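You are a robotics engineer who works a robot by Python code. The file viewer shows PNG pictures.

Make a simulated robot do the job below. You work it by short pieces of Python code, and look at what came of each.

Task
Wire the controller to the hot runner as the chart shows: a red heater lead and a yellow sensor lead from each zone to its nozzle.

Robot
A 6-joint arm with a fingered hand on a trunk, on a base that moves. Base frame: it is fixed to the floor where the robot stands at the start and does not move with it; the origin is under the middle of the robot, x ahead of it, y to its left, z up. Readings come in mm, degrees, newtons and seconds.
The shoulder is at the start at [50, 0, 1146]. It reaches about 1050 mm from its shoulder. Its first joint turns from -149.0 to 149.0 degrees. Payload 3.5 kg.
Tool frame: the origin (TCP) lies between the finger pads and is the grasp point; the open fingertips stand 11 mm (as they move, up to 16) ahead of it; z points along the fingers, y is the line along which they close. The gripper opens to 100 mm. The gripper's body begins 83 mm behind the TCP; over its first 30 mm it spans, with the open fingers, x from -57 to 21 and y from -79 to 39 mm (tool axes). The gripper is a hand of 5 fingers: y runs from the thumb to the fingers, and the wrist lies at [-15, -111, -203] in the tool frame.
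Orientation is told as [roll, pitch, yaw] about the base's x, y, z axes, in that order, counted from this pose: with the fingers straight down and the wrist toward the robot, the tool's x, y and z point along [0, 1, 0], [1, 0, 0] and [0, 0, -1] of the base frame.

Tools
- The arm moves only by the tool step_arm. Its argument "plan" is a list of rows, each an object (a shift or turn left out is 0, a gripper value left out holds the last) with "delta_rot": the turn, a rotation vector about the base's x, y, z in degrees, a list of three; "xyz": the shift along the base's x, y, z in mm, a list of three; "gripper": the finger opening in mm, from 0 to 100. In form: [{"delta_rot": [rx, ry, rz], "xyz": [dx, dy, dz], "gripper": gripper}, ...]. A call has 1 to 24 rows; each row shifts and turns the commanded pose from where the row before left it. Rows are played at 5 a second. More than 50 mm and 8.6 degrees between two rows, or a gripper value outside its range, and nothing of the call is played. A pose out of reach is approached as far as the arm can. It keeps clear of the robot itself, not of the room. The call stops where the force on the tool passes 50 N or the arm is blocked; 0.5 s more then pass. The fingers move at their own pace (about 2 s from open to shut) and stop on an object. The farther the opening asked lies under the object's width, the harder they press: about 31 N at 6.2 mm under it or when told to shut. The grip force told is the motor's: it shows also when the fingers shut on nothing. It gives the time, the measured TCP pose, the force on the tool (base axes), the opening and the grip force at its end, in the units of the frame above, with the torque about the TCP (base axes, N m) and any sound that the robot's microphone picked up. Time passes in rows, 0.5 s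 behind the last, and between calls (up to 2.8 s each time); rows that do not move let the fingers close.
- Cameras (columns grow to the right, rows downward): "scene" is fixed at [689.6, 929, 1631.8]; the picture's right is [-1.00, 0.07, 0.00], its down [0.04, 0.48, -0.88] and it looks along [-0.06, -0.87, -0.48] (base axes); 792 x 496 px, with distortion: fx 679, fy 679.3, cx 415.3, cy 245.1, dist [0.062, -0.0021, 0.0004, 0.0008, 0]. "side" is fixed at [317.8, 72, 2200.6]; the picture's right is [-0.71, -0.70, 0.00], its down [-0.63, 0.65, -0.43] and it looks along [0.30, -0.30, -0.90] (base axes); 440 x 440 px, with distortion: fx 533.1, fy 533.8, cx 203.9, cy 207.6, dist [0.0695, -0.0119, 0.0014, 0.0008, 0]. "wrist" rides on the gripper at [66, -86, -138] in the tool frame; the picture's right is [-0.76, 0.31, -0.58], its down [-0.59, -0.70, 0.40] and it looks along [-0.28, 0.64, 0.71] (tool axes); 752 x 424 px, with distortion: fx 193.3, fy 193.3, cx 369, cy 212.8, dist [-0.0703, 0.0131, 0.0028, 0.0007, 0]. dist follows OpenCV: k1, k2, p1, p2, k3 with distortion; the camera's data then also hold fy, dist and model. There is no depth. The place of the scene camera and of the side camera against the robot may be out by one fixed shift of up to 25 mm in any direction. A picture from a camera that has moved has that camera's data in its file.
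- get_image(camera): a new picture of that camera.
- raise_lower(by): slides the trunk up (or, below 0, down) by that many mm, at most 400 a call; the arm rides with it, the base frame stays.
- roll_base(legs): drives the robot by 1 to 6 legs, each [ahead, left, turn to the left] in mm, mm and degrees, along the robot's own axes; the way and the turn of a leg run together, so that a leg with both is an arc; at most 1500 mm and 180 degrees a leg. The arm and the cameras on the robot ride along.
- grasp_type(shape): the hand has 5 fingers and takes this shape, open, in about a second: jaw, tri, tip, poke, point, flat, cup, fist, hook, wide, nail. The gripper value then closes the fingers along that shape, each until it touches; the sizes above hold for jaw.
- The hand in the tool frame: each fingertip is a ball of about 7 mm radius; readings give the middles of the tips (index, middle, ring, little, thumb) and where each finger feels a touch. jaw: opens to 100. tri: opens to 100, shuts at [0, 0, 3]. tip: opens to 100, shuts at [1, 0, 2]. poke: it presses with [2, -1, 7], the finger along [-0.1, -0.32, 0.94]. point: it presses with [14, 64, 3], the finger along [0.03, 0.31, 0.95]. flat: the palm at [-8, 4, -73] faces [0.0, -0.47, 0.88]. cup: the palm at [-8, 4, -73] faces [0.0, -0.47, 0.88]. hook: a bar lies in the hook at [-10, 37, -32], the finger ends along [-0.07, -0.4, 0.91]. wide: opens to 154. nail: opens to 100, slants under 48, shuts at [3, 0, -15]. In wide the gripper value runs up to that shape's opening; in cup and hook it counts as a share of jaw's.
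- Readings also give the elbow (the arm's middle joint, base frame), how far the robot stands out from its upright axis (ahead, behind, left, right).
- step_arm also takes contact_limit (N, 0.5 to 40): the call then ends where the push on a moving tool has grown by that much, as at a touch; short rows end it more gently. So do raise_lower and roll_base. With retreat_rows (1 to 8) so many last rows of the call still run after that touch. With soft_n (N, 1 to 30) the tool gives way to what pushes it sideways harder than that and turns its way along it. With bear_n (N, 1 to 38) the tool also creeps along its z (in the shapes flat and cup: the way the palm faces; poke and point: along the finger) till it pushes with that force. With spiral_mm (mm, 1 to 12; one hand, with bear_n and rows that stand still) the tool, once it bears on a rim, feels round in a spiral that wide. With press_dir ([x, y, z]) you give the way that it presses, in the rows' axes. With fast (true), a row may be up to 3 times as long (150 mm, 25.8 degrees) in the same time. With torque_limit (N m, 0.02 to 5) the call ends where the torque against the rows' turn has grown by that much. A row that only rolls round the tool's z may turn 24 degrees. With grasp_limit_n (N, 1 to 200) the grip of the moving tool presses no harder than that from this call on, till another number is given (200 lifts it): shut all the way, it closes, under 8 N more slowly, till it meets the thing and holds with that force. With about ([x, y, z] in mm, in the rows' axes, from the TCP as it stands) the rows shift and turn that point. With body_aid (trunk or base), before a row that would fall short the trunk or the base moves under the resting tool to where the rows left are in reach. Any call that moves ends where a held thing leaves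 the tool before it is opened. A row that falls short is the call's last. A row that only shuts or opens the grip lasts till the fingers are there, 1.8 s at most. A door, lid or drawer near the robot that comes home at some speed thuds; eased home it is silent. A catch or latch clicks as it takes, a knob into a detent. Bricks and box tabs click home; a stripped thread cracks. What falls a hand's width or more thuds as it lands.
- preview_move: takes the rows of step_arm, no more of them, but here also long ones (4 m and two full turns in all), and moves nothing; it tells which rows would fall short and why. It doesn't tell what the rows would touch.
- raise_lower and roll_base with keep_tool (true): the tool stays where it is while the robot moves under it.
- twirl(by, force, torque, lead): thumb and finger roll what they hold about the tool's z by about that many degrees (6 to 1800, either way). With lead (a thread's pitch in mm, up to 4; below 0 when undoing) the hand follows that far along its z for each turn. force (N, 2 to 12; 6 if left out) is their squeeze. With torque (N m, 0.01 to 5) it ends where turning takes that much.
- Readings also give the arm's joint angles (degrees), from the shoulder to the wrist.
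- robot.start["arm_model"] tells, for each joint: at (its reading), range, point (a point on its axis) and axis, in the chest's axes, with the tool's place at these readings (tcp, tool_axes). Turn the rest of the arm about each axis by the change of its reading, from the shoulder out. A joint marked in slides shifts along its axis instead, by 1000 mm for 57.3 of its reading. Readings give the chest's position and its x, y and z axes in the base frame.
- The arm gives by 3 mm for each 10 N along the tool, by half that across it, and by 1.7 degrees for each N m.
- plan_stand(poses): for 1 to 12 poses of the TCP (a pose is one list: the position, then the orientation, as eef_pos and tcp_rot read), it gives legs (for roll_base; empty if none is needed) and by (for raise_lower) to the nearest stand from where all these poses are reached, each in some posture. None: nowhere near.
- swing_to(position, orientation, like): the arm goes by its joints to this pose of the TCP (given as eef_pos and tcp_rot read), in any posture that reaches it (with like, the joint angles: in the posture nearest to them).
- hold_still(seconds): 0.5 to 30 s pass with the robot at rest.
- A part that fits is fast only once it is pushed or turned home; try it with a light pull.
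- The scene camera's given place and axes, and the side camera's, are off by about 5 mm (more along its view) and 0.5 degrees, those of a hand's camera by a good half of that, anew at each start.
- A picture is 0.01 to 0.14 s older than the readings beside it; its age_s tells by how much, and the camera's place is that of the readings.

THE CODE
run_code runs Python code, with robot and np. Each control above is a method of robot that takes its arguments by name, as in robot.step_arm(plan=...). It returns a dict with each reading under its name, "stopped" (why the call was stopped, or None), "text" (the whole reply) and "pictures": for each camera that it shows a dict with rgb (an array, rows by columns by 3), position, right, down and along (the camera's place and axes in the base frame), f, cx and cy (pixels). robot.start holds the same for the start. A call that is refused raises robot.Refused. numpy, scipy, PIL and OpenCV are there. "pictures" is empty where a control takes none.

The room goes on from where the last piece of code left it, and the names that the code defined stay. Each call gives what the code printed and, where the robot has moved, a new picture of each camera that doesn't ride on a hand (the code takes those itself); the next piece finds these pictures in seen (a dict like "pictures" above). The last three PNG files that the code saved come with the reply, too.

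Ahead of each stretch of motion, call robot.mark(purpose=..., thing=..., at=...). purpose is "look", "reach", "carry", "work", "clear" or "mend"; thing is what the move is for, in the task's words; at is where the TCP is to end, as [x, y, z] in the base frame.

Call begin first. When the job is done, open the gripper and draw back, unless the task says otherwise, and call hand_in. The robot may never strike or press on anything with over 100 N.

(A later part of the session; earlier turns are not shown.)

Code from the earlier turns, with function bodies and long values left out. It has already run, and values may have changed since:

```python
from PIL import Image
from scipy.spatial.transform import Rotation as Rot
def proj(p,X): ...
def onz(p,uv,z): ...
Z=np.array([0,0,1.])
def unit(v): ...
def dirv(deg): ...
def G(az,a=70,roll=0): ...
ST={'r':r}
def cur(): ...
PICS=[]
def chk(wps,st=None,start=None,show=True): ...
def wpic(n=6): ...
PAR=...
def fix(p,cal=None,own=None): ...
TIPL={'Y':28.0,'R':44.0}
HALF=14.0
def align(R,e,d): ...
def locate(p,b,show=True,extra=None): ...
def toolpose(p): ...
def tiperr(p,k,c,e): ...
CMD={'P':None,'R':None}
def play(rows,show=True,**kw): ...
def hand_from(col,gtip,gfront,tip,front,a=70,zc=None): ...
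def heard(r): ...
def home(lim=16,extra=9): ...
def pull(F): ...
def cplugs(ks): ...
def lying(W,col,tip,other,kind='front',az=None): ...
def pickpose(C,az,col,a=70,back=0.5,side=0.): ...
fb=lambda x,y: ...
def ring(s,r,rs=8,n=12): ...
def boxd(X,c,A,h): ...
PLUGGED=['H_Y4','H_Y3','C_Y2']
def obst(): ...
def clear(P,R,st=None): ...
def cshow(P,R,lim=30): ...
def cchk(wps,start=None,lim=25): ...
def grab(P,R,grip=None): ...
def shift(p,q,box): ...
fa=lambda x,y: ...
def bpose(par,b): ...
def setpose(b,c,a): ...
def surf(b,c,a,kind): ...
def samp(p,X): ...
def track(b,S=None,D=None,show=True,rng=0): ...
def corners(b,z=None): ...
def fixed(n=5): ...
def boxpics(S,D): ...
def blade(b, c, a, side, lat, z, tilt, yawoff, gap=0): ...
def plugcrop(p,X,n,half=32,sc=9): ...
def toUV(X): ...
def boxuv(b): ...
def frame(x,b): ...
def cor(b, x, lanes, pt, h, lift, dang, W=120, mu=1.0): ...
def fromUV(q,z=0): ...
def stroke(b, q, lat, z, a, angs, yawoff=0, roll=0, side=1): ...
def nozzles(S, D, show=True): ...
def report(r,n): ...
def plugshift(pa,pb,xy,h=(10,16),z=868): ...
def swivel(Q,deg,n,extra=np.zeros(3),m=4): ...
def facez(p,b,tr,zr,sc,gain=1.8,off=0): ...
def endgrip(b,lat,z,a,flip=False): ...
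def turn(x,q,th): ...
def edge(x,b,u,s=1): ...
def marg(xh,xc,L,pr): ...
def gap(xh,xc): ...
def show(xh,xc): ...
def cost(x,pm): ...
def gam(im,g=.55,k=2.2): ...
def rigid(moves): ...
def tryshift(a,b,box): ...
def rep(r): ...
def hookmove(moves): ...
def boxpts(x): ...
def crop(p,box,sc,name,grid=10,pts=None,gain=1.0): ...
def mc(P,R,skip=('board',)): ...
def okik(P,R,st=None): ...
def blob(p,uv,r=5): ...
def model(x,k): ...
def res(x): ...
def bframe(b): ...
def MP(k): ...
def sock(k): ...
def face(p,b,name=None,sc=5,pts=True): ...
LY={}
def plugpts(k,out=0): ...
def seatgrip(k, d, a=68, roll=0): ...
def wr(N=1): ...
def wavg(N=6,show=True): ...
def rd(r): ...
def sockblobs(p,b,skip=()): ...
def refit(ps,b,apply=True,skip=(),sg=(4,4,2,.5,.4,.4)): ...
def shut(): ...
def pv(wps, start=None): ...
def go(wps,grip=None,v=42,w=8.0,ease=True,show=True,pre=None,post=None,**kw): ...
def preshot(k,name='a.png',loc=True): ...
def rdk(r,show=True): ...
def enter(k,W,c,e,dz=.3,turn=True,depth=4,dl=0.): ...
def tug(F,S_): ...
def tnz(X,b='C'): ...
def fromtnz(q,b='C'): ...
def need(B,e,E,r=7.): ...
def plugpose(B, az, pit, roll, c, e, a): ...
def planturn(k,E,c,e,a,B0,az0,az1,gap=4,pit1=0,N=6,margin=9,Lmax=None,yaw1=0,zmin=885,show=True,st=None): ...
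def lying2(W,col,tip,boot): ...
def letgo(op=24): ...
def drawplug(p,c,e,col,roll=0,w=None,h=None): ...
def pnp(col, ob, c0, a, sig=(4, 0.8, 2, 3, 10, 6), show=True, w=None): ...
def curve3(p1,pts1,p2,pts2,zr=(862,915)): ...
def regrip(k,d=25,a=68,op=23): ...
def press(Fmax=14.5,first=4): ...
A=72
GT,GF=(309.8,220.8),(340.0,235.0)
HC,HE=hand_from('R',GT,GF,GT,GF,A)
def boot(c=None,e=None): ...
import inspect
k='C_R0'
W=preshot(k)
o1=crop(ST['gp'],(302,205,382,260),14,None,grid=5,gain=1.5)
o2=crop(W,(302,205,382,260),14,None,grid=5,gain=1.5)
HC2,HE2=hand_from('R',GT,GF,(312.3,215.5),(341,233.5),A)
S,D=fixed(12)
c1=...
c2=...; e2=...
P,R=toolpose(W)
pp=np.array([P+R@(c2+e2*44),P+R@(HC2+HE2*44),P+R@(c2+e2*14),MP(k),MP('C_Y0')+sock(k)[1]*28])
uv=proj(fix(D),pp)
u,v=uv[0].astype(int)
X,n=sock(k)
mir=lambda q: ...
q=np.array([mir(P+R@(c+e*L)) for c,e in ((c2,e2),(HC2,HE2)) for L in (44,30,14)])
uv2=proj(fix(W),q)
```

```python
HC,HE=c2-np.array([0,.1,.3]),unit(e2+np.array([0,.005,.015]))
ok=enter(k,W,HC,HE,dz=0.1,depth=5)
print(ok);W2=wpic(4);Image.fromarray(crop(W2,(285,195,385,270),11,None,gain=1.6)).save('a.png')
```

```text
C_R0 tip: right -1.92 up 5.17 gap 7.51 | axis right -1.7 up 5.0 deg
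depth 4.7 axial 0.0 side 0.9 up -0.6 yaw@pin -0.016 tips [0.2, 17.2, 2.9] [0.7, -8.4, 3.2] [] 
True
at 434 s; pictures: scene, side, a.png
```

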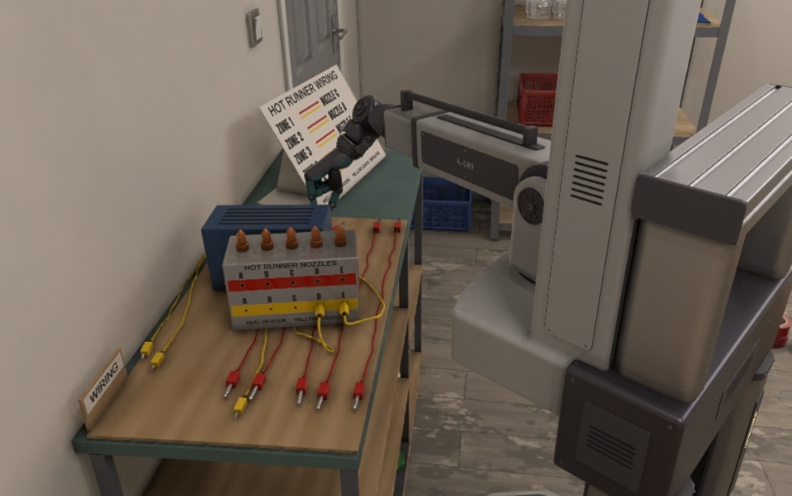

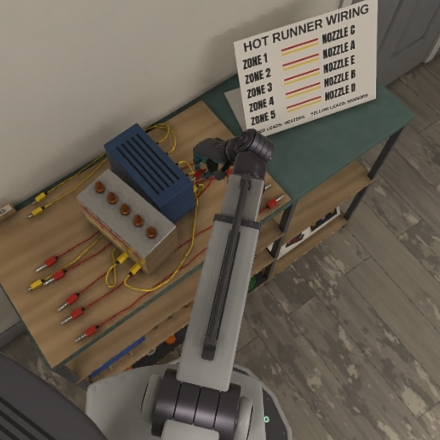

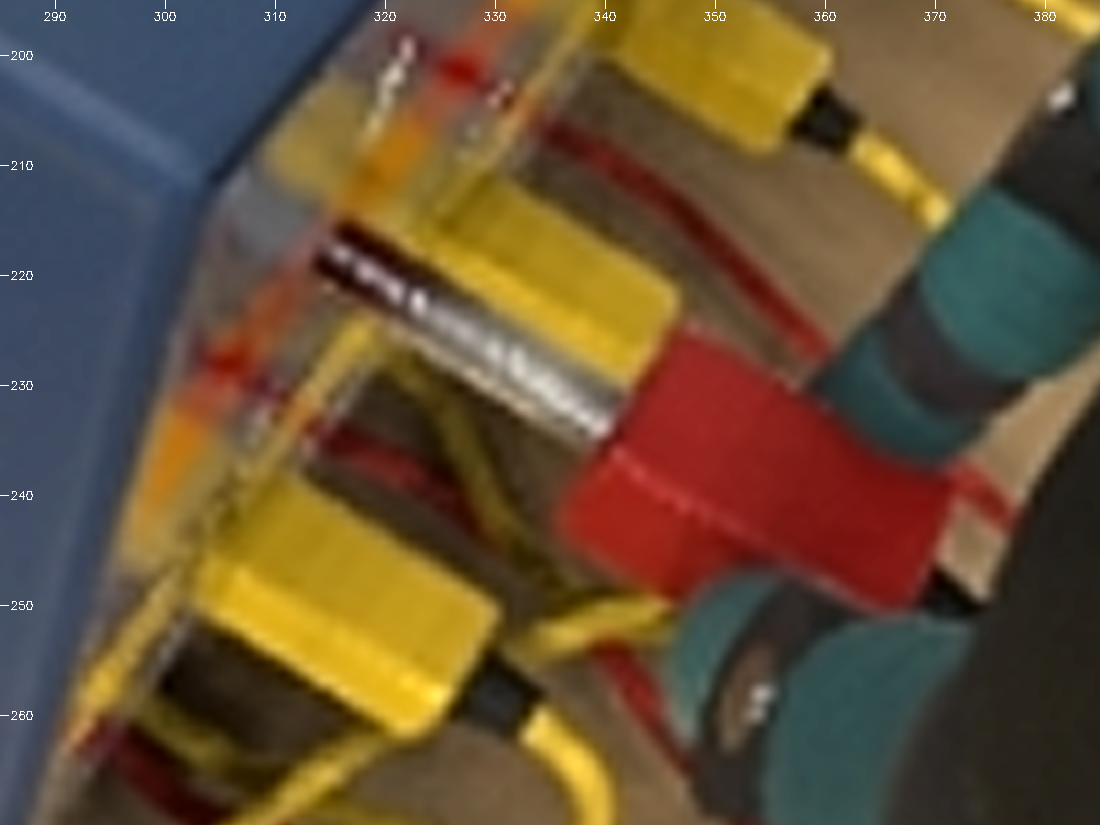

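```python
ok,F,S_=press();print(ok,F,S_)
if ok: print('holds',tug(F,S_))
W2=wpic(4);Image.fromarray(crop(W2,(295,200,395,275),11,None,gain=1.6)).save('a.png')
```

```text
depth 31.3 axial 8.7 side 4.0 up -0.4 yaw@pin -0.011 tips [-0.6, 19.6, 4.1] [-0.4, -5.1, 2.3] [] 
depth 34.0 axial 10.3 side 6.2 up -0.2 yaw@pin -0.002 tips [-0.6, 19.6, 4.1] [-0.3, -3.5, 1.5] ['heard: snap'] 
True 10.257031790303897 6.204736266064798
depth 29.0 axial -4.7 side 1.3 up -0.5 yaw@pin 0.104 tips [0.2, 18.2, 3.9] [2.5, -5.4, 2.2] [] 
holds True
at 438 s; pictures: scene, side, a.png
```

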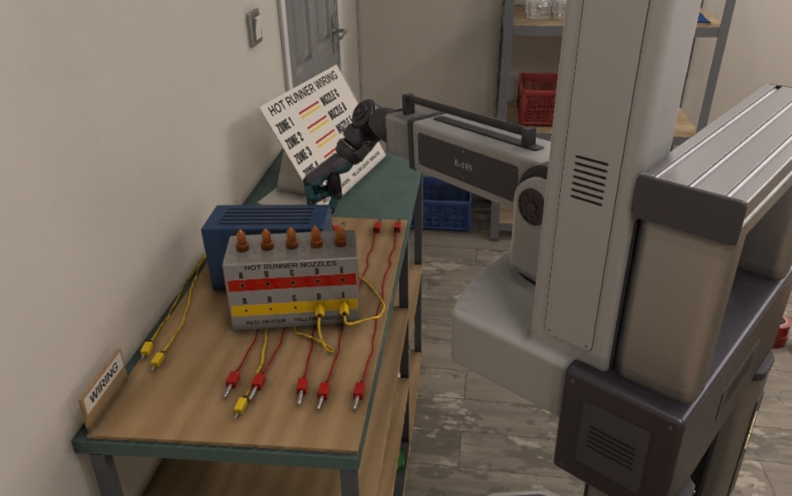

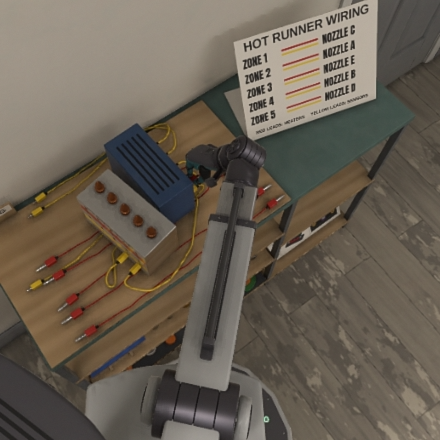

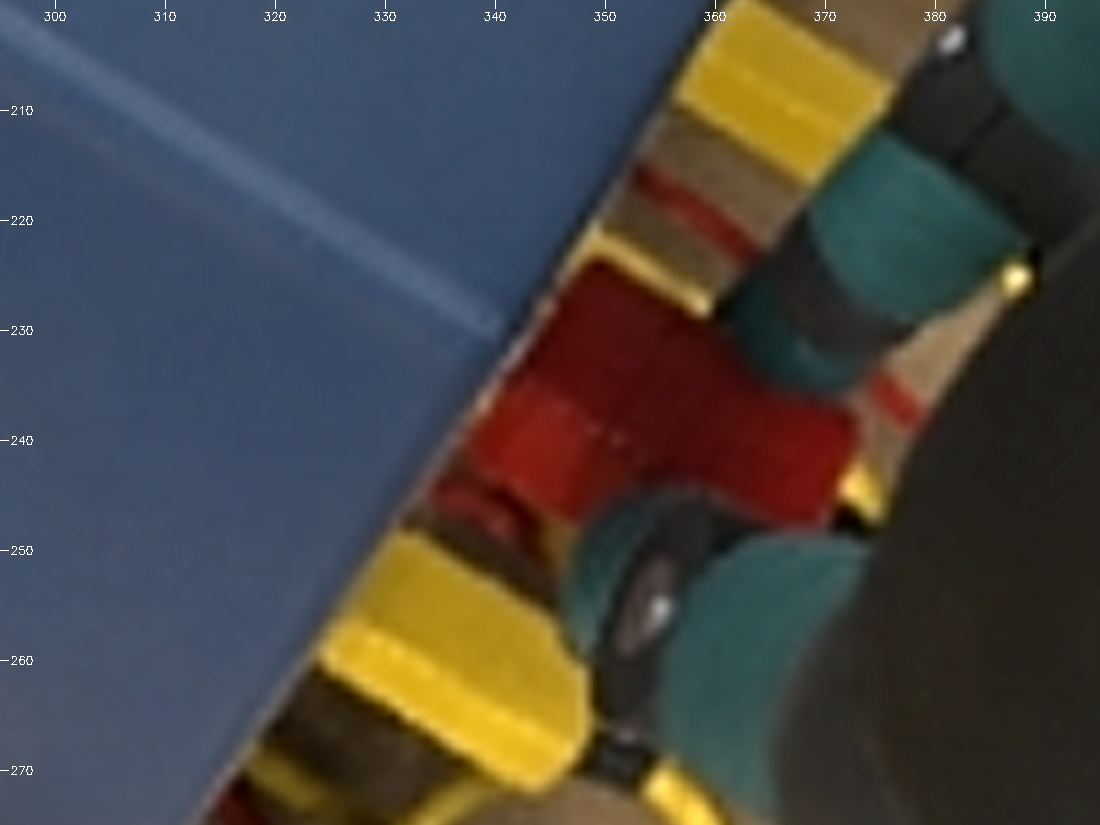

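```python
robot.mark(purpose='clear',thing='red heater plug in controller zone 1',at=(cur()[0]+Z*25).tolist())
P,R=letgo(27);PLUGGED.append('C_R0')
print(LY)
A=72;Ph,Rh=pickpose([770.7,-523.7,868],-115.5,'R',A,back=4);Ph=Ph+Z*27
n=sock('C_R0')[1]
w=[(P+n*14+Z*26,G(78,76)),(fromtnz([-85,75,1000]),G(35,73)),(fromtnz([-85,115,985]),G(-25,A)),(Ph+[8,5,40],G(-80,A)),(Ph,Rh)]
print(cchk(w),pv(w))
```

```text
{'Y4': (array([ 832.4, -480. ,  867.5]), -82.23005851640943), 'Y3': (array([ 807.4, -503.5,  867.5]), -106.63033079287649), 'R1': (array([ 849.3, -521.6,  868.5]), -115.75816113969165), 'Y3b': (array([ 810. , -505.6,  867.5]), -107.44856279020016), 'R1b': (array([ 848.9, -521.1,  868.5]), -115.83733489341198), 'R2': (array([ 770.7, -523.7,  868.5]), -115.49898445381079), 'R3': (array([ 707.1, -527.8,  868.5]), -126.12510124532294), 'R4': (array([ 673. , -532.6,  868.5]), -101.41218008977228), 'R5': (array([ 623.8, -531.1,  868.5]), -100.9753907359365)}
rows 27 ok min [  -4.2   81.1  499.   -40.8 -112.   -56.7] max [ 13.7  88.5 740.4  37.6 -47.8 164.8]
clearance {'C': (11, 'pip', 0), 'C_R0': (15, 'pip', 0)}
True (True, 'every row is in reach')
at 439 s; pictures: scene, side
```

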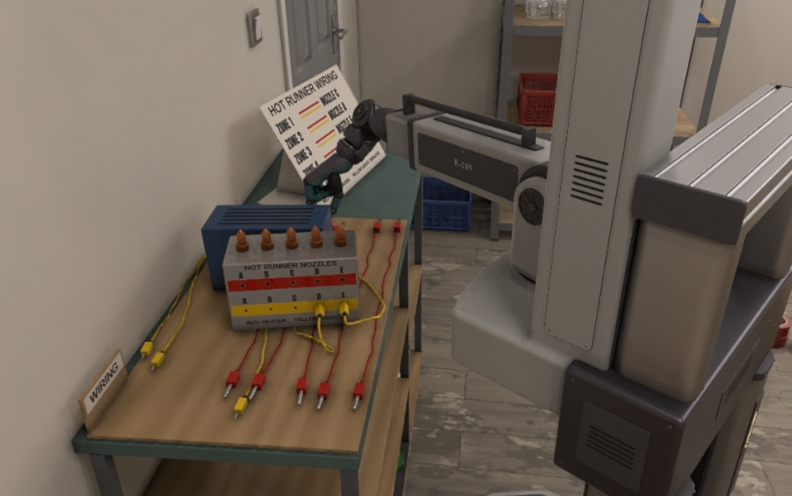

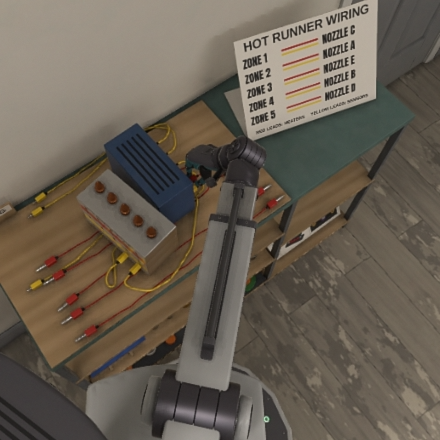

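```python
robot.mark(purpose='reach',thing='red heater plug for controller zone 2',at=(Ph-Z*27).tolist())
r=go(w)
W=wpic();Image.fromarray(crop(W,(270,180,400,280),9,None,gain=1.5)).save('a.png')
Image.fromarray(crop(W,(200,100,620,424),3,None,grid=20,gain=1.5)).save('b.png')
```

```text
t 442.0 pos [791.2, -488.0, 986.8] rpy [18.2, -0.2, -108.4] F [0.8, -0.5, 0.0] w 25.9 0.0 q [-0.1, 86.8, 0.0, 2.6, -30.9, -58.2, 80.3]  
    joints allow a turn about the tool's z of: [110.0, -220.0] | stops so far: 1, the hardest at 51 N
t 445.0 pos [774.6, -517.4, 901.0] rpy [18.0, -0.1, 154.5] F [-0.1, 0.4, 1.0] w 25.9 0.1 q [-0.6, 81.1, 0.0, 14.9, -26.9, -112.0, 164.8]  
    joints allow a turn about the tool's z of: [0.0, -330.0] | stops so far: 1, the hardest at 51 N
at 445 s; pictures: scene, side, a.png, b.png
```

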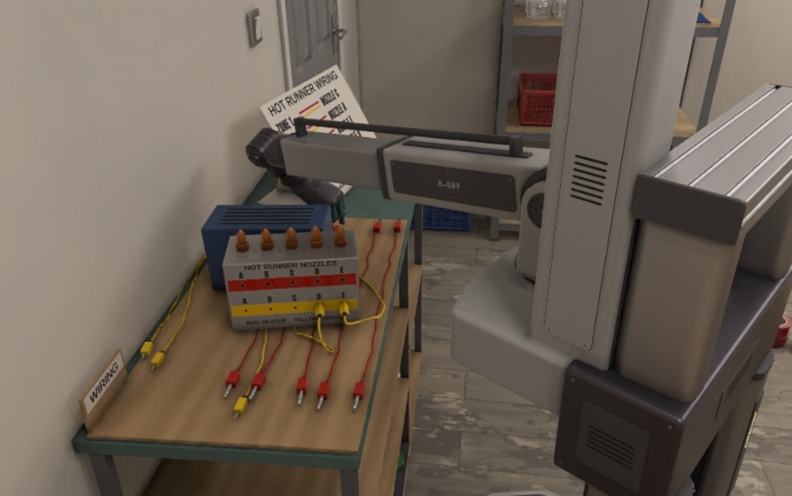

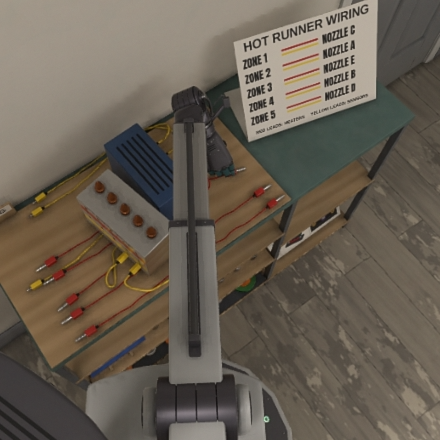

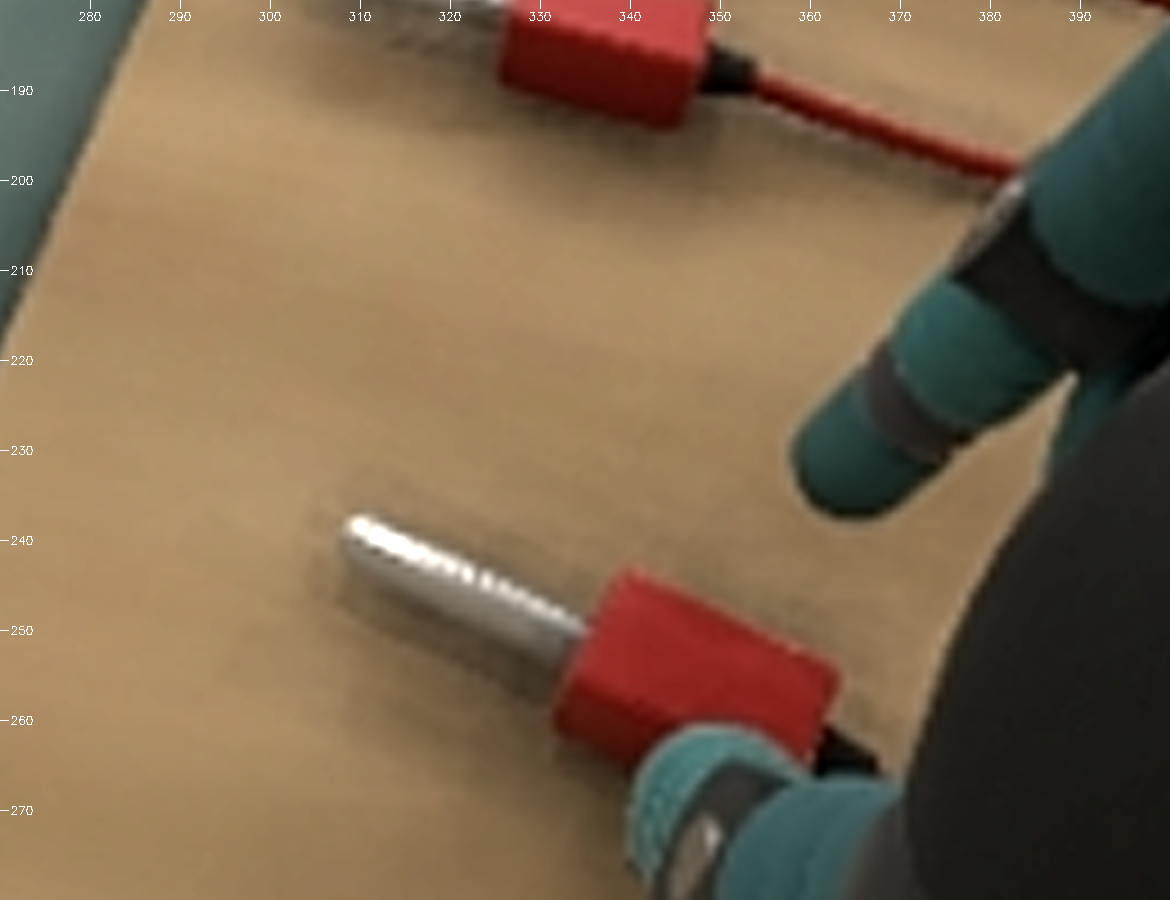

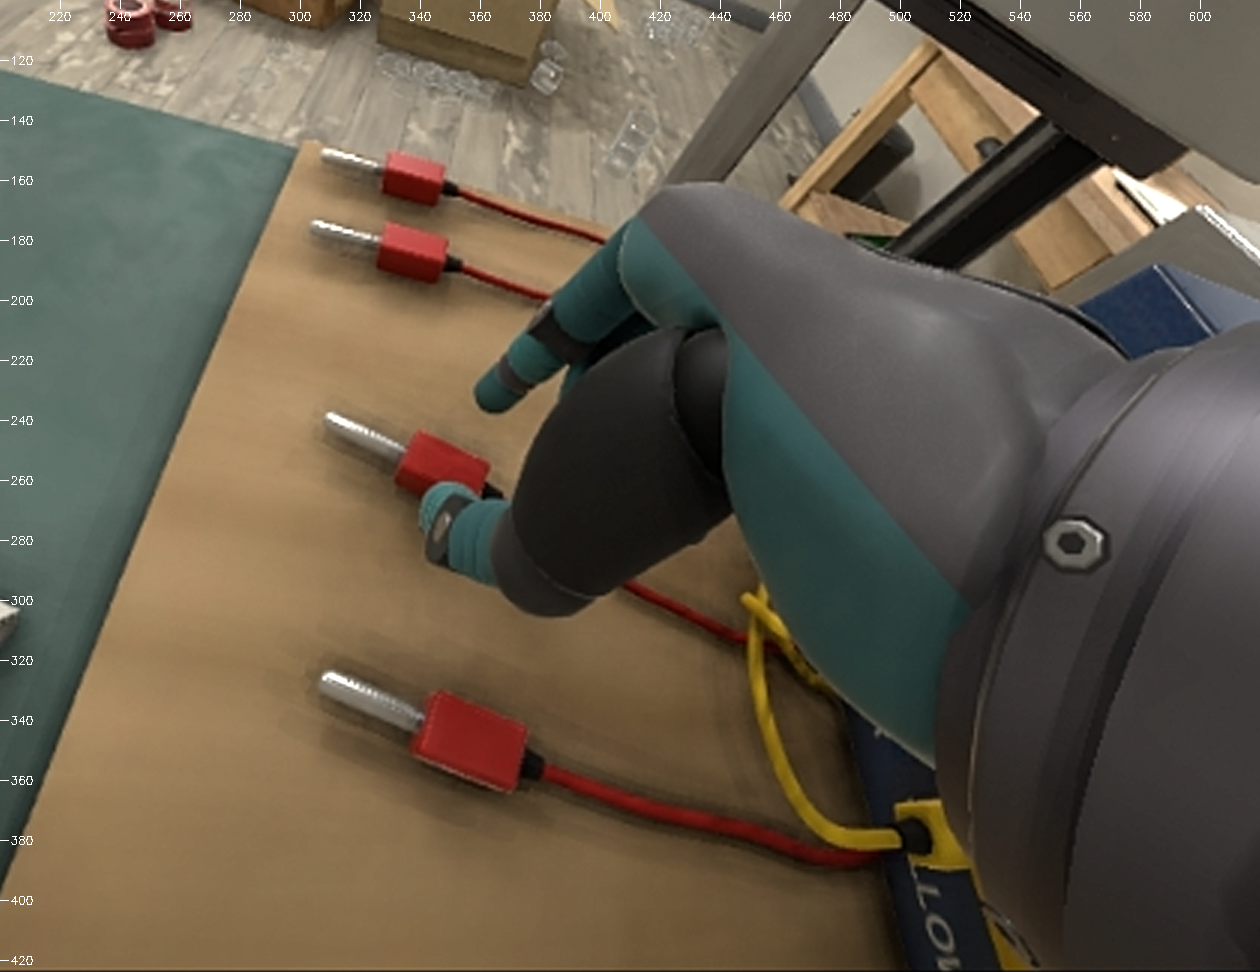

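```python
C,az=lying(W,'R',(307.8,239.3),(334.5,251.8));LY['R2']=(C,az)
LY['R1']=lying2(W,'R',(306.5,327),(381,356.5));LY['R4']=lying2(W,'R',(303.5,175),(354,188.5));LY['R5']=lying2(W,'R',(307,151),(353,163))
pts=onz(fix(W),[(381,356.5),(400,364),(420,371),(445,376),(465,383),(480,386),(492,384)],862.5);print([tnz(p).round() for p in pts])
pts2=onz(fix(W),[(408,295),(430,305),(450,313),(460,317)],862.5);print([tnz(p).round() for p in pts2])
Pp,Rp=pickpose(C,max(az,-116.5),'R',A,back=8);Pp[2]=873.5
w=[(Pp+Z*12,Rp),(Pp,Rp)];print(chk(w,start=(CMD['P'],CMD['R'])),pv(w),Pp)
r=go(w,v=14,contact_limit=8)
W=shut();Image.fromarray(crop(W,(302,205,382,260),14,None,grid=5,gain=1.5)).save('a.png')
```

```text
plug [ 771.  -522.2  868.5] az -115.0 len 29.7
plug [ 848.6 -518.7  868.5] az -113.9 len 66.3 boot [-18. 115. 868.]
plug [ 671.5 -530.2  868.5] az -100.1 len 65.8 boot [-199.  143.  868.]
plug [ 622.2 -528.9  868.5] az -97.5 len 66.6 boot [-249.  146.  868.]
[array([-18., 113., 862.]), array([-12.,  95., 862.]), array([ -6.,  77., 862.]), array([ -1.,  51., 862.]), array([  6.,  31., 862.]), array([ 10.,  14., 862.]), array([ 10.,  -1., 862.])]
[array([-71.,  79., 862.]), array([-61.,  54., 862.]), array([-54.,  31., 862.]), array([-50.,  18., 862.])]
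rows 1 ok min [  -1.1   79.   740.2  -27.  -112.1  164.9] max [  -0.7   81.1  741.7  -26.6 -110.1  165.7]
True (True, 'every row is in reach') [ 774.9 -513.9  873.5]
t 446.6 pos [775.1, -513.1, 873.1] rpy [18.0, -0.1, 155.2] F [0.5, 0.6, 0.2] w 25.9 0.1 q [-1.0, 78.9, 0.0, 15.0, -26.7, -110.0, 165.7]  
    joints allow a turn about the tool's z of: [0.0, -330.0] | stops so far: 1, the hardest at 51 N
t 448.3 pos [775.2, -513.5, 873.0] rpy [18.0, -0.1, 155.2] F [0.1, -0.6, 0.3] w 16.8 31.6 q [-1.0, 78.9, 0.0, 15.1, -26.7, -110.0, 165.7]  
    mean force: [-0.08, -0.01, 0.15] | touch: [[1.2, 11.0, 3.2], -, -, -, [0.0, -5.2, 2.4]] | joints allow a turn about the tool's z of: [0.0, -330.0] | stops so far: 1, the hardest at 51 N
[[0.9, 15.0, 2.5], [-7.9, -14.1, -38.6], [-22.8, -18.0, -48.0], [-30.5, -17.0, -56.0], [-0.1, -8.4, 1.0]]
at 448 s; pictures: scene, side, a.png
```

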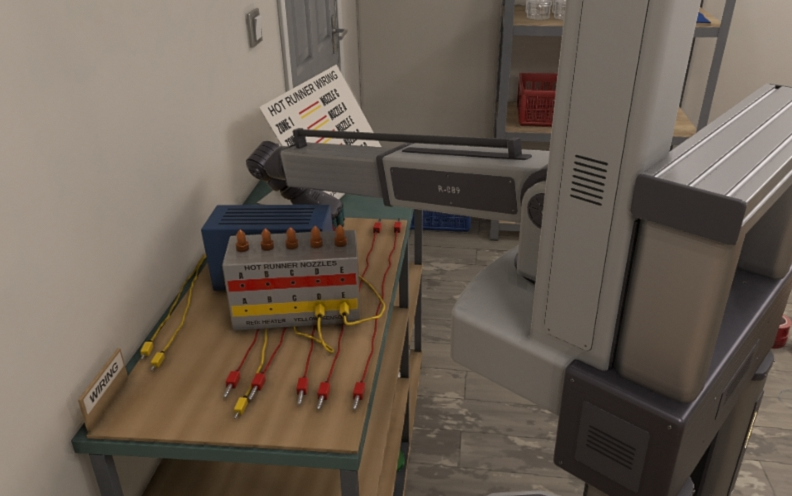

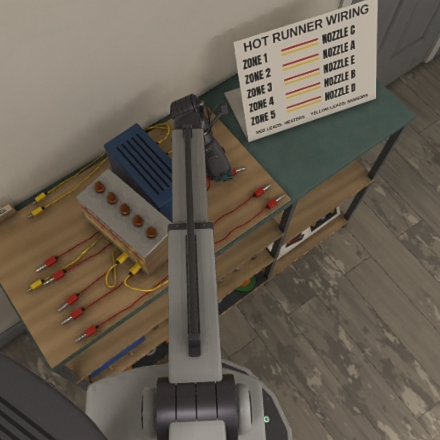

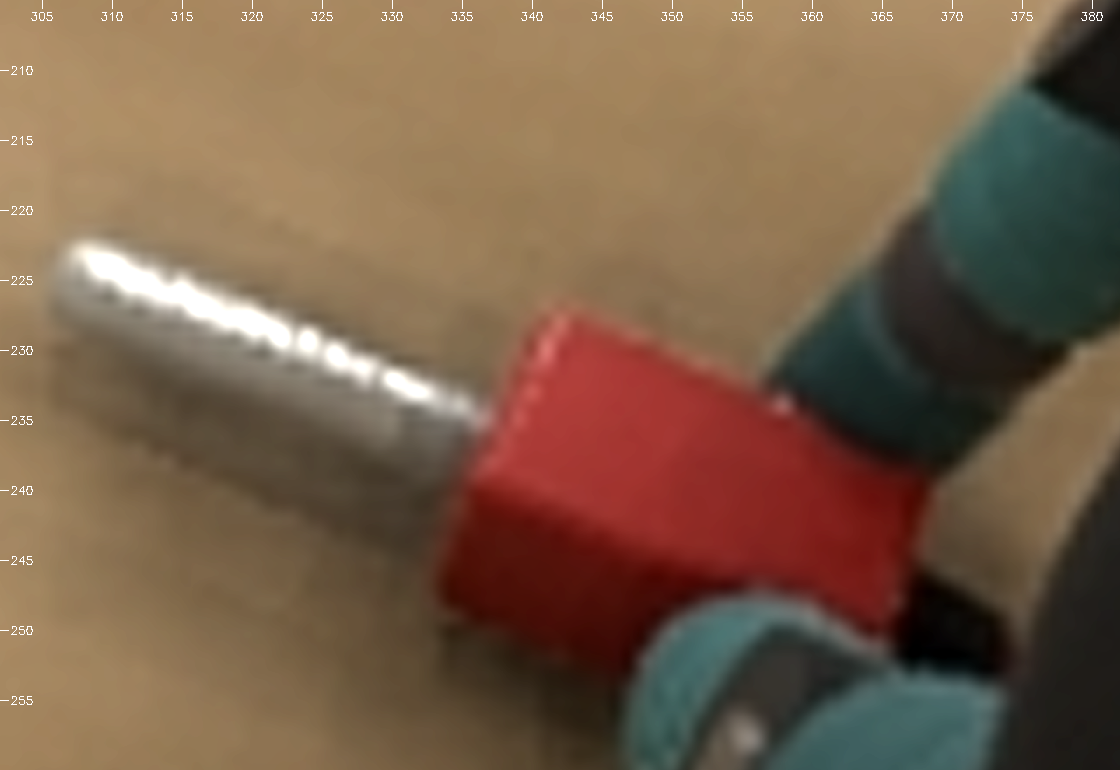

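```python
k='C_R1';GT,GF=(305.8,224),(336,237.3)
HC,HE=hand_from('R',GT,GF,GT,GF,A)
c1,e1,r1=pnp('R',{0:(341.8,226.5),2:(335.5,239.5),3:(333,248),4:(369,239),6:(365.5,251.5),8:GT},HC,A,sig=(4,.8,1,3,1.5,6))
E=fromtnz([-47,0,862.5]);print(tnz(boot()),np.linalg.norm(boot()-E))
w=planturn(k,E,HC,HE,A,boot(),-115,84.5,gap=6,pit1=12,N=7,Lmax=122,zmin=905)
print(cchk(w[1:]),pv(w[1:]))
```

```text
c0 [7.  2.1 7.2] len 29.5 finger mid y 3.3
fwd,lat,up,yaw,pitch [ 0.2 -0.1 -0.1 -1.8 -0.6] res [-0.1 -0.2  0.3  0.3] c [6.8 2.5 8.1] tip [48.5  1.2 22.1]
fwd,lat,up,yaw,pitch,roll [-0.4  0.5  0.  -2.6 -0.   5.4] sd [0.2 0.5 0.8 0.8 1.1 2.5] res [-0.2 -0.8 -0.2 -0.1 -1.9  1.   1.1 -1.2 -0.1  1.1  0.6  0.1] c [6.5 3.  8. ] tip [48.3  1.  21.6]
[-97.4 124.5 867.6] 134.39909933248822
az -115 boot [-97. 124. 868.] pit 0 roll 0 need 134 board -1 [  -1.   79.  744.  -26. -111.  168.]
az  -90 boot [-90. 106. 904.] pit -7 roll 3 need 122 C_R0 9 [  -3.   82.  693.  -30. -103.  144.]
az  -65 boot [-86.  95. 924.] pit -8 roll 5 need 121 C_R0 15 [ -5.  84. 641. -33. -92. 123.]
az  -40 boot [-83.  89. 932.] pit -6 roll 7 need 122 C_R0 13 [ -4.  84. 587. -32. -76. 103.]
az  -15 boot [-78.  87. 934.] pit -2 roll 9 need 122 C_R0 13 [ -1.  84. 545. -23. -60.  78.]
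az   10 boot [-72.  86. 935.] pit 3 roll 9 need 122 C_R0 9 [  5.  83. 532.  -1. -50.  42.]
az   35 boot [-63.  83. 937.] pit 6 roll 8 need 122 C_R0 9 [ 10.  83. 550.  23. -53.   3.]
az   60 boot [-54.  78. 943.] pit 9 roll 4 need 121 C_R0 10 [ 13.  83. 589.  39. -65. -27.]
az   84 boot [-45.  71. 950.] pit 12 roll 0 need 121 C 5 [ 14.  83. 645.  47. -82. -47.]
rows 26 ok min [  -4.8   79.   531.7  -33.2 -110.1  -47.3] max [ 14.5  84.1 741.7  46.7 -49.  165.7]
clearance {'C_Y0': (18, 'kn', 0), 'C_R0': (7, 'palm', 3), 'board': (17, 'thumb', 0)}
True (True, 'every row is in reach')
at 448 s; pictures: scene, side
```

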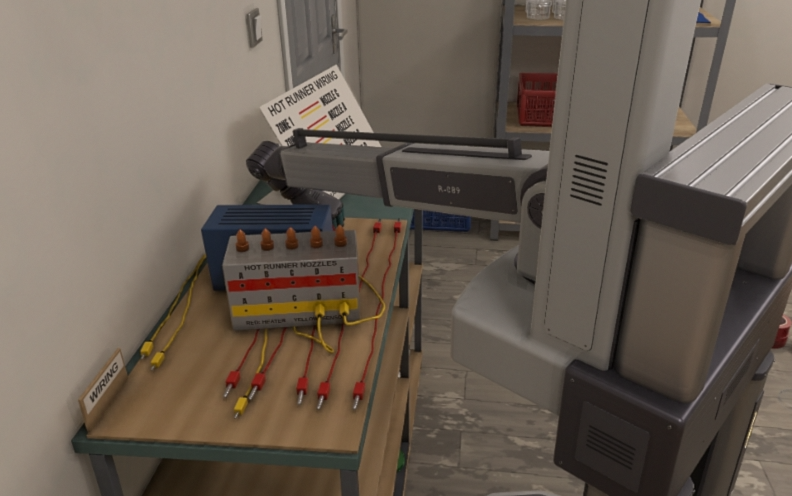

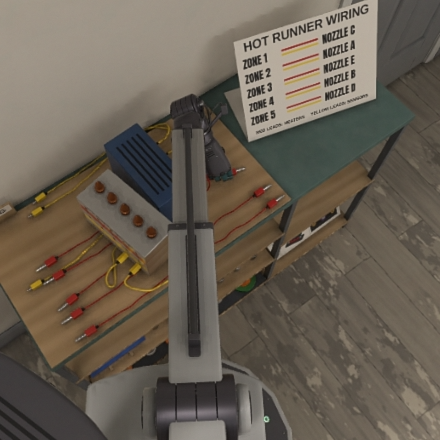

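```python
_obst0=obst;EXTRA={}
def obst():
    o=_obst0()
    for kk,(b,q,h) in EXTRA.items():
        n=dirv(PAR[b+'a']);o[kk]=(fromtnz(q,b),np.c_[np.cross(Z,n),n,Z],np.array(h,float))
    return o
uvs=proj(fix(PICS[-2]),np.array([fromtnz([-90,60,940])]));print(uvs)
S,D=fixed(8);Image.fromarray(crop(D,(160,150,240,215),14,None,grid=10,gain=1.5)).save('a.png')
EXTRA['loopR3']=('C',(-92,45,935),(3,10,25))
w=planturn(k,E,HC,HE,A,boot(),-115,84.5,gap=6,pit1=12,N=7,Lmax=123,zmin=900,margin=7)
print(cchk(w[1:]),pv(w[1:]))
```

```text
[[469.7 249.5]]
az -115 boot [-97. 124. 868.] pit 0 roll 0 need 134 board -1 [  -1.   79.  744.  -26. -111.  168.]
az  -90 boot [-88. 110. 900.] pit -5 roll 2 need 123 C_R0 7 [  -4.   82.  697.  -31. -103.  145.]
az  -65 boot [-79.  98. 922.] pit -7 roll 2 need 120 loopR3 11 [ -6.  83. 651. -36. -92. 124.]
az  -40 boot [-70.  89. 937.] pit -6 roll 2 need 121 C_R0 11 [ -7.  84. 600. -37. -78. 105.]
az  -15 boot [-63.  82. 945.] pit -4 roll 2 need 122 C_R0 15 [ -5.  84. 552. -32. -61.  83.]
az   10 boot [-56.  78. 949.] pit -1 roll 1 need 123 C_R0 18 [  0.  84. 522. -14. -46.  50.]
az   35 boot [-51.  75. 950.] pit 3 roll 1 need 123 C_R0 9 [  7.  83. 528.  18. -46.   5.]
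az   60 boot [-47.  73. 951.] pit 7 roll 1 need 123 C_R0 7 [ 12.  83. 574.  40. -61. -28.]
az   84 boot [-45.  71. 950.] pit 12 roll 0 need 121 C 5 [ 14.  83. 645.  47. -82. -47.]
rows 26 ok min [  -6.5   79.   520.2  -37.1 -110.1  -47.3] max [ 14.5  84.  741.7  46.7 -43.8 165.7]
clearance {'C_Y0': (18, 'kn', 0), 'C_R0': (6, 'thumb', 21), 'board': (17, 'thumb', 0), 'loopR3': (1, 'kn', 1)}
True (True, 'every row is in reach')
at 448 s; pictures: scene, side, a.png
```

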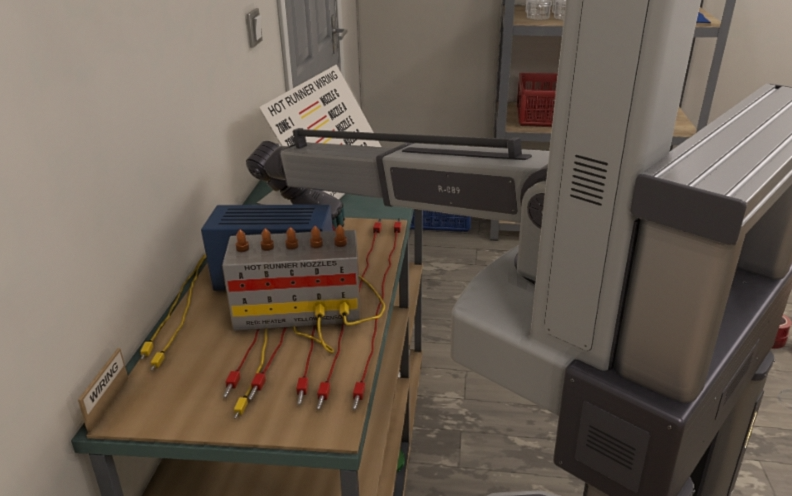

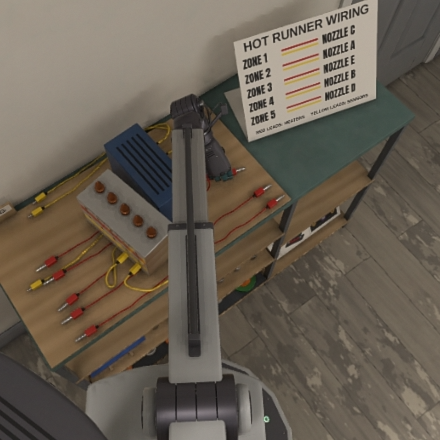

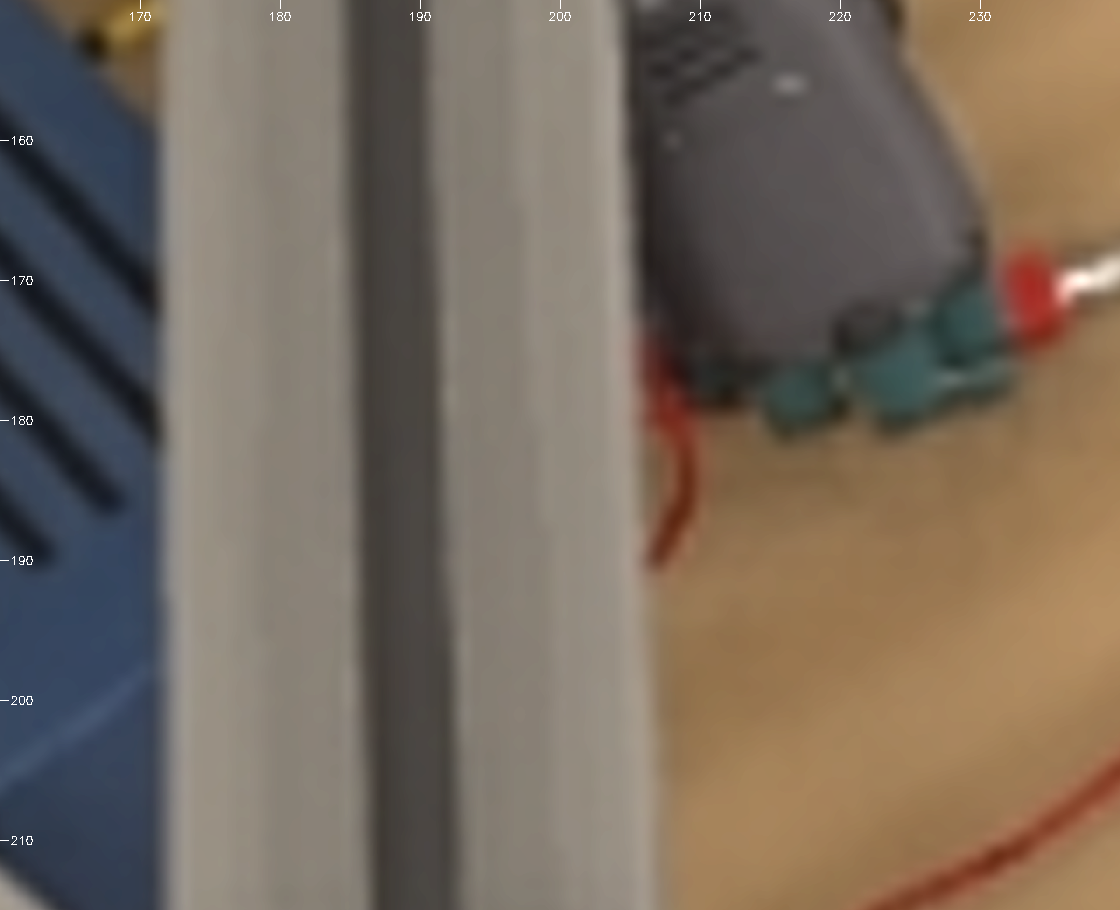

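```python
robot.mark(purpose='carry',thing='red heater plug to controller zone 2',at=w[-1][0].tolist())
r=go(w[1:])
W=preshot(k)
Image.fromarray(crop(W,(298,205,378,260),14,None,grid=5,gain=1.5)).save('b.png')
```

```text
t 451.5 pos [830.7, -461.1, 949.7] rpy [14.3, 1.7, -105.5] F [0.4, -1.2, -0.9] w 15.8 31.0 q [-4.3, 84.0, 0.0, 4.0, -30.9, -60.1, 80.6]  
    touch: [[1.1, 12.8, 2.7], -, -, -, [1.2, -4.1, 1.3]] | joints allow a turn about the tool's z of: [110.0, -220.0] | stops so far: 1, the hardest at 51 N
t 455.4 pos [834.4, -437.8, 959.5] rpy [30.7, 0.5, -7.2] F [0.7, -0.6, -0.6] w 15.7 30.6 q [14.5, 83.1, 0.0, 9.5, 46.6, -82.2, -47.0]  
    touch: [[0.9, 11.8, 3.0], -, -, -, [0.4, -4.2, 2.7]] | joints allow a turn about the tool's z of: [140.0, -20.0] | stops so far: 1, the hardest at 51 N
own [1.46, -1.58, 0.87, 0.17, 0.08, 0.31] corr 0.74
[[0.6, 15.7, 2.8], [-7.9, -16.8, -47.4], [-22.5, -20.5, -55.8], [-32.7, -17.2, -62.2], [0.7, -7.9, 1.3]]
at 455 s; pictures: scene, side, a.png, b.png
```

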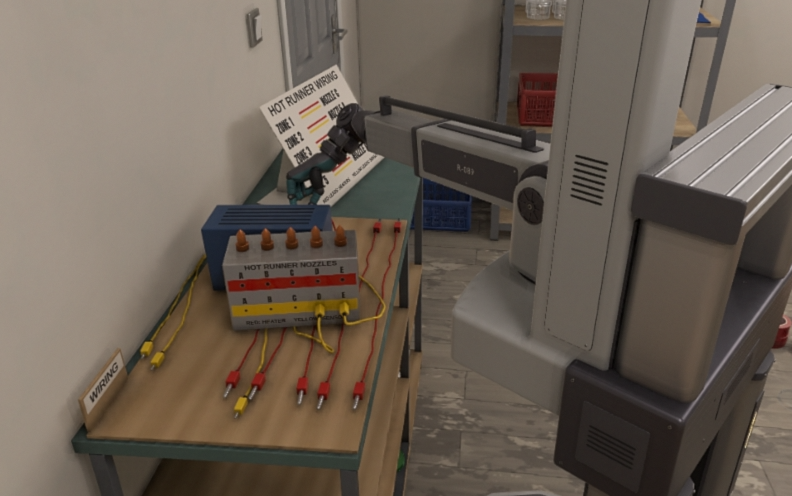

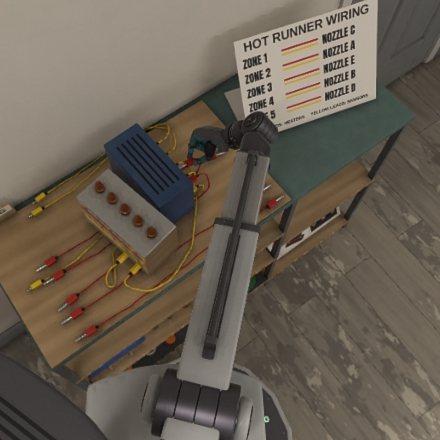

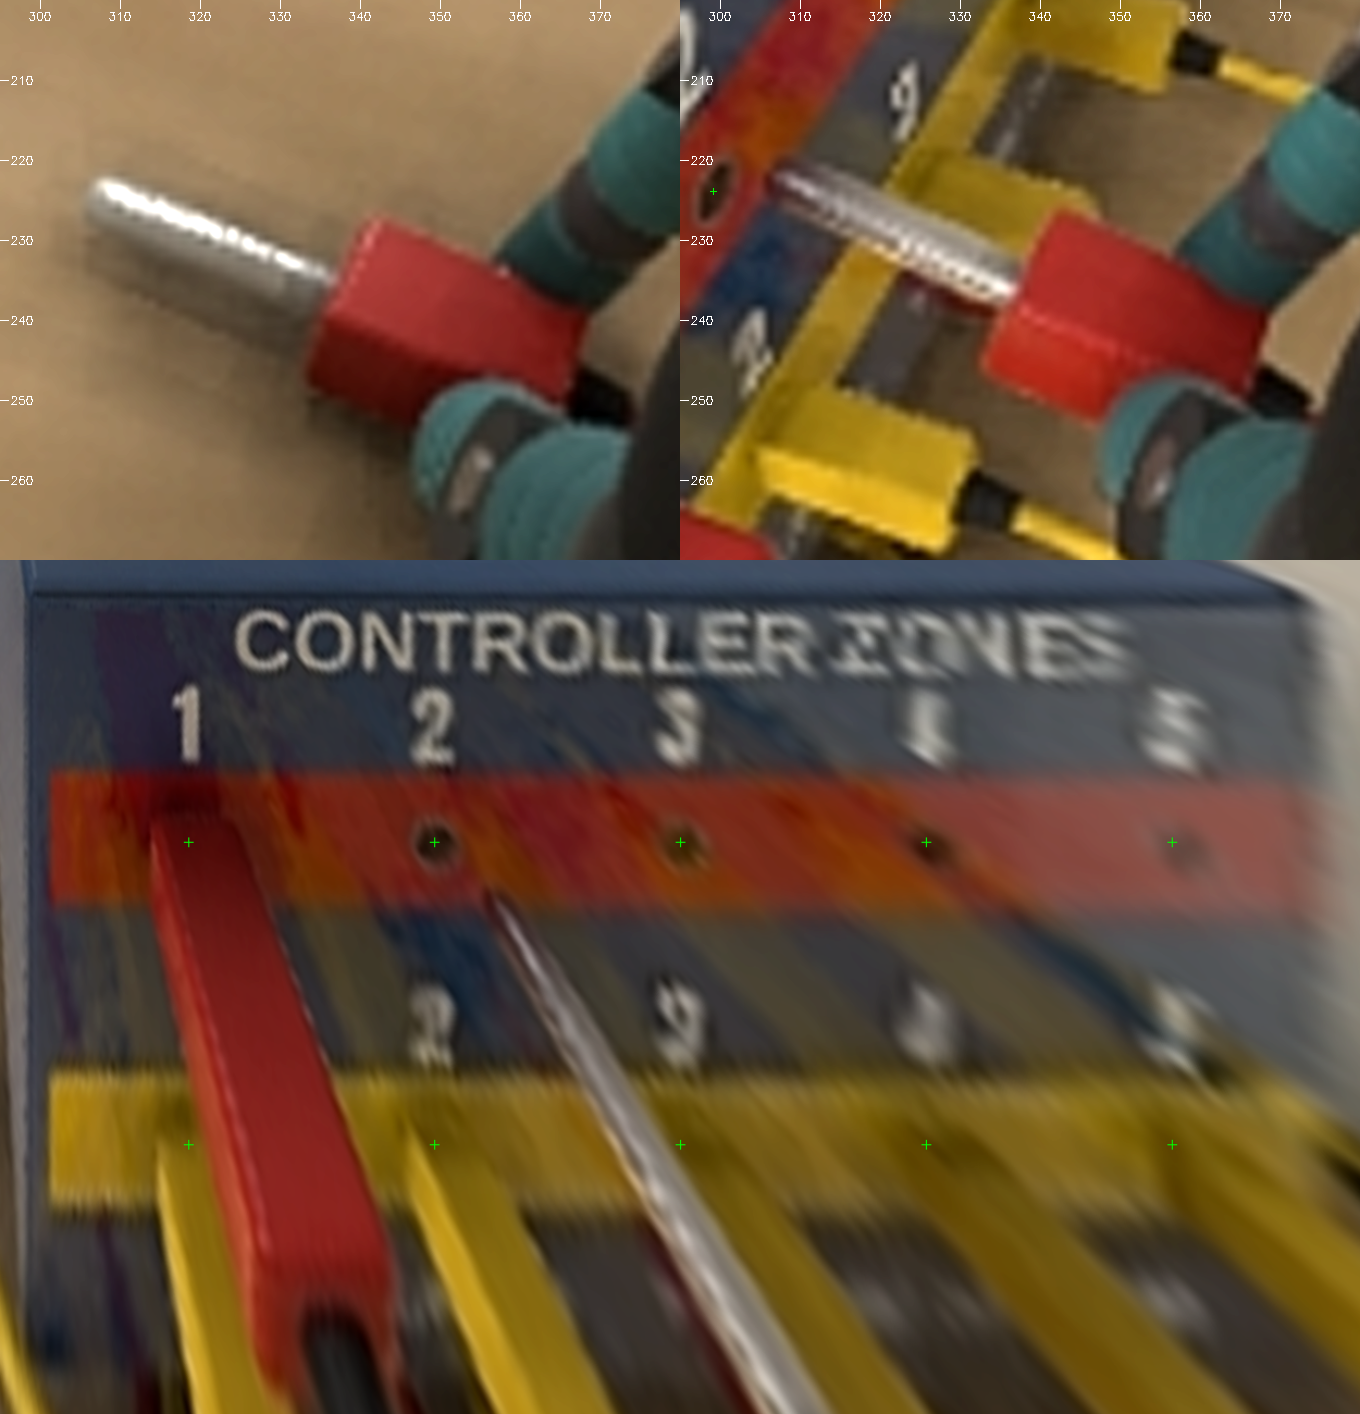

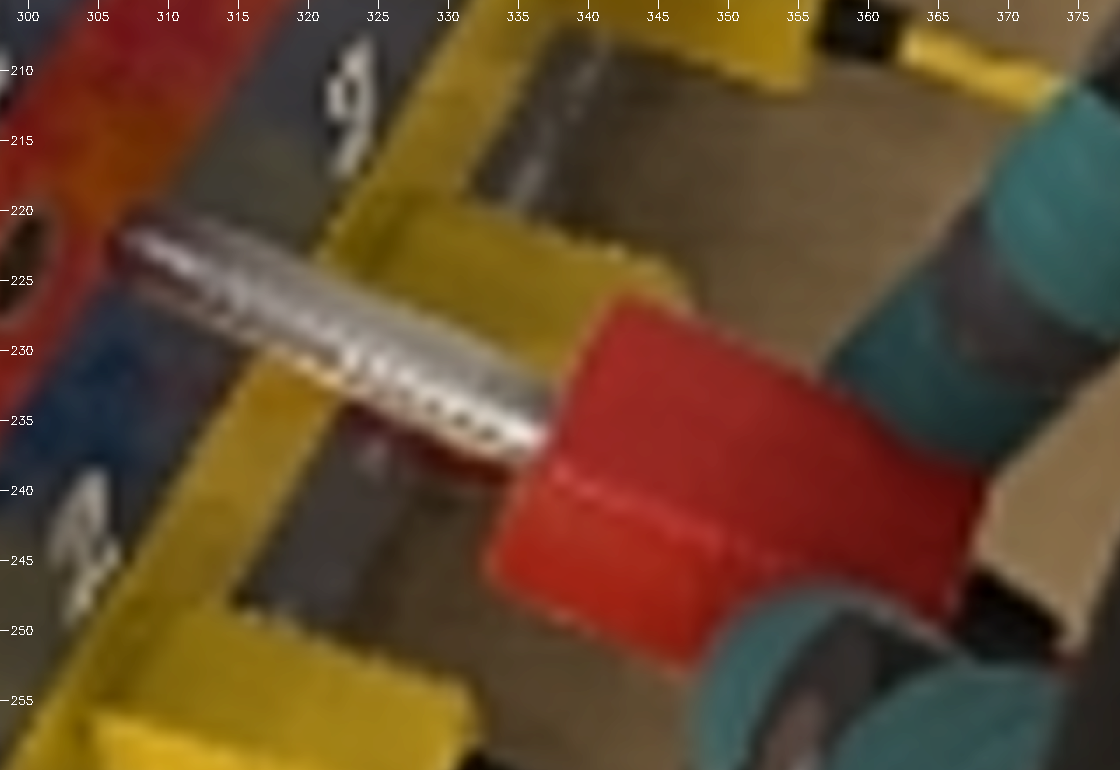

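```python
def enter2(k,W,c,e,prof=((1.5,9,0),(-2,7,0),(-5,3,0),(-8,0,0)),dz=.1,dl=0.,cl=6,first=True):
    # prof: (gap of the tip along the pin, nose-up pitch, yaw) ; the pin's axis always passes through the socket's mouth
    X,n=sock(k);X=X+Z*dz+np.cross(Z,n)*dl;TL=TIPL[k[2]];PL=TL-HALF
    P,R=toolpose(W);tiperr(W,k,c,e);azn=np.degrees(np.arctan2(-n[1],-n[0]));pn=np.degrees(np.arcsin(-n[2]))
    dP=CMD['P']-P;dR=CMD['R']@R.T;wps=[];Rp=R
    for g,p,yw in prof:
        d=dirv(azn+yw)*np.cos(np.radians(p+pn))+Z*np.sin(np.radians(p+pn));Rp=align(Rp,e,d)
        wps.append((X-d*g-Rp@(c+e*TL)+dP,dR@Rp))
    rows=[];P0,R0=CMD['P'].copy(),CMD['R'].copy()
    for Pn,Rn in wps:
        dr=np.degrees(Rot.from_matrix(Rn@R0.T).as_rotvec());m=int(np.ceil(max(np.linalg.norm(Pn-P0)/4.2,np.linalg.norm(dr)/4)))
        rows+=[{'xyz':((Pn-P0)/m).tolist(),'delta_rot':(dr/m).tolist()}]*m;P0,R0=Pn,Rn
    robot.mark(purpose='work',thing='%s plug into its socket'%('yellow sensor' if k[2]=='Y' else 'red heater'),at=(P0-n*(prof[-1][0]+PL)).tolist())
    y=np.cross(Z,n)*np.sign(np.cross(Z,n)@R[:,1]);ST['ins']=dict(k=k,P0=P0+n*(-prof[-1][0]),gap=0.,n=n,PL=PL,y=y,side=0.)
    r=play(rows,show=False,contact_limit=cl);F,_,_,dep=rdk(r)
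    return not r['stopped'] and F<4.5
c2,e2,r2=pnp('R',{0:(342.6,225.5),2:(336.3,238),3:(332.6,246),4:(369,238.8),6:(365.5,251),8:(306,221.5)},c1+[0,.5,0],A,sig=(2,.8,1,3,6,6))
HC2,HE2=hand_from('R',GT,GF,(306,221.5),(336.5,236.3),A)
HC,HE=(c2+HC2)/2,unit(e2+HE2)
ok=enter2(k,W,HC,HE);print(ok)
W2=wpic(4);Image.fromarray(crop(W2,(285,195,385,270),11,None,gain=1.6)).save('a.png')
```

```text
fwd,lat,up,yaw,pitch,roll [ 0.5  0.4  0.  -2.5  3.4  6. ] sd [0.2 0.5 0.8 1.  1.6 2.5] res [-0.5 -1.1 -0.3  0.1 -1.9  1.5  1.  -1.4 -0.   1.1  0.9  0. ] c [6.9 3.8 8.1] tip [49.5  2.  19.2]
c0 [7.  2.1 7.2] len 29.5 finger mid y 3.8999999999999995
fwd,lat,up,yaw,pitch [ 0.8  0.3  0.3 -0.2  0.8] res [ 0.5  0.3 -1.  -0.3] c [7.4 3.1 8.4] tip [49.4  2.9 21.3]
C_R1 tip: right 3.18 up 2.26 gap 5.70 | axis right 0.2 up 14.9 deg
depth 8.0 axial -0.4 side -0.1 up -2.5 yaw@pin -0.014 tips [-0.5, 16.5, 3.2] [0.7, -7.9, 1.3] [] 
True
at 457 s; pictures: scene, side, a.png
```

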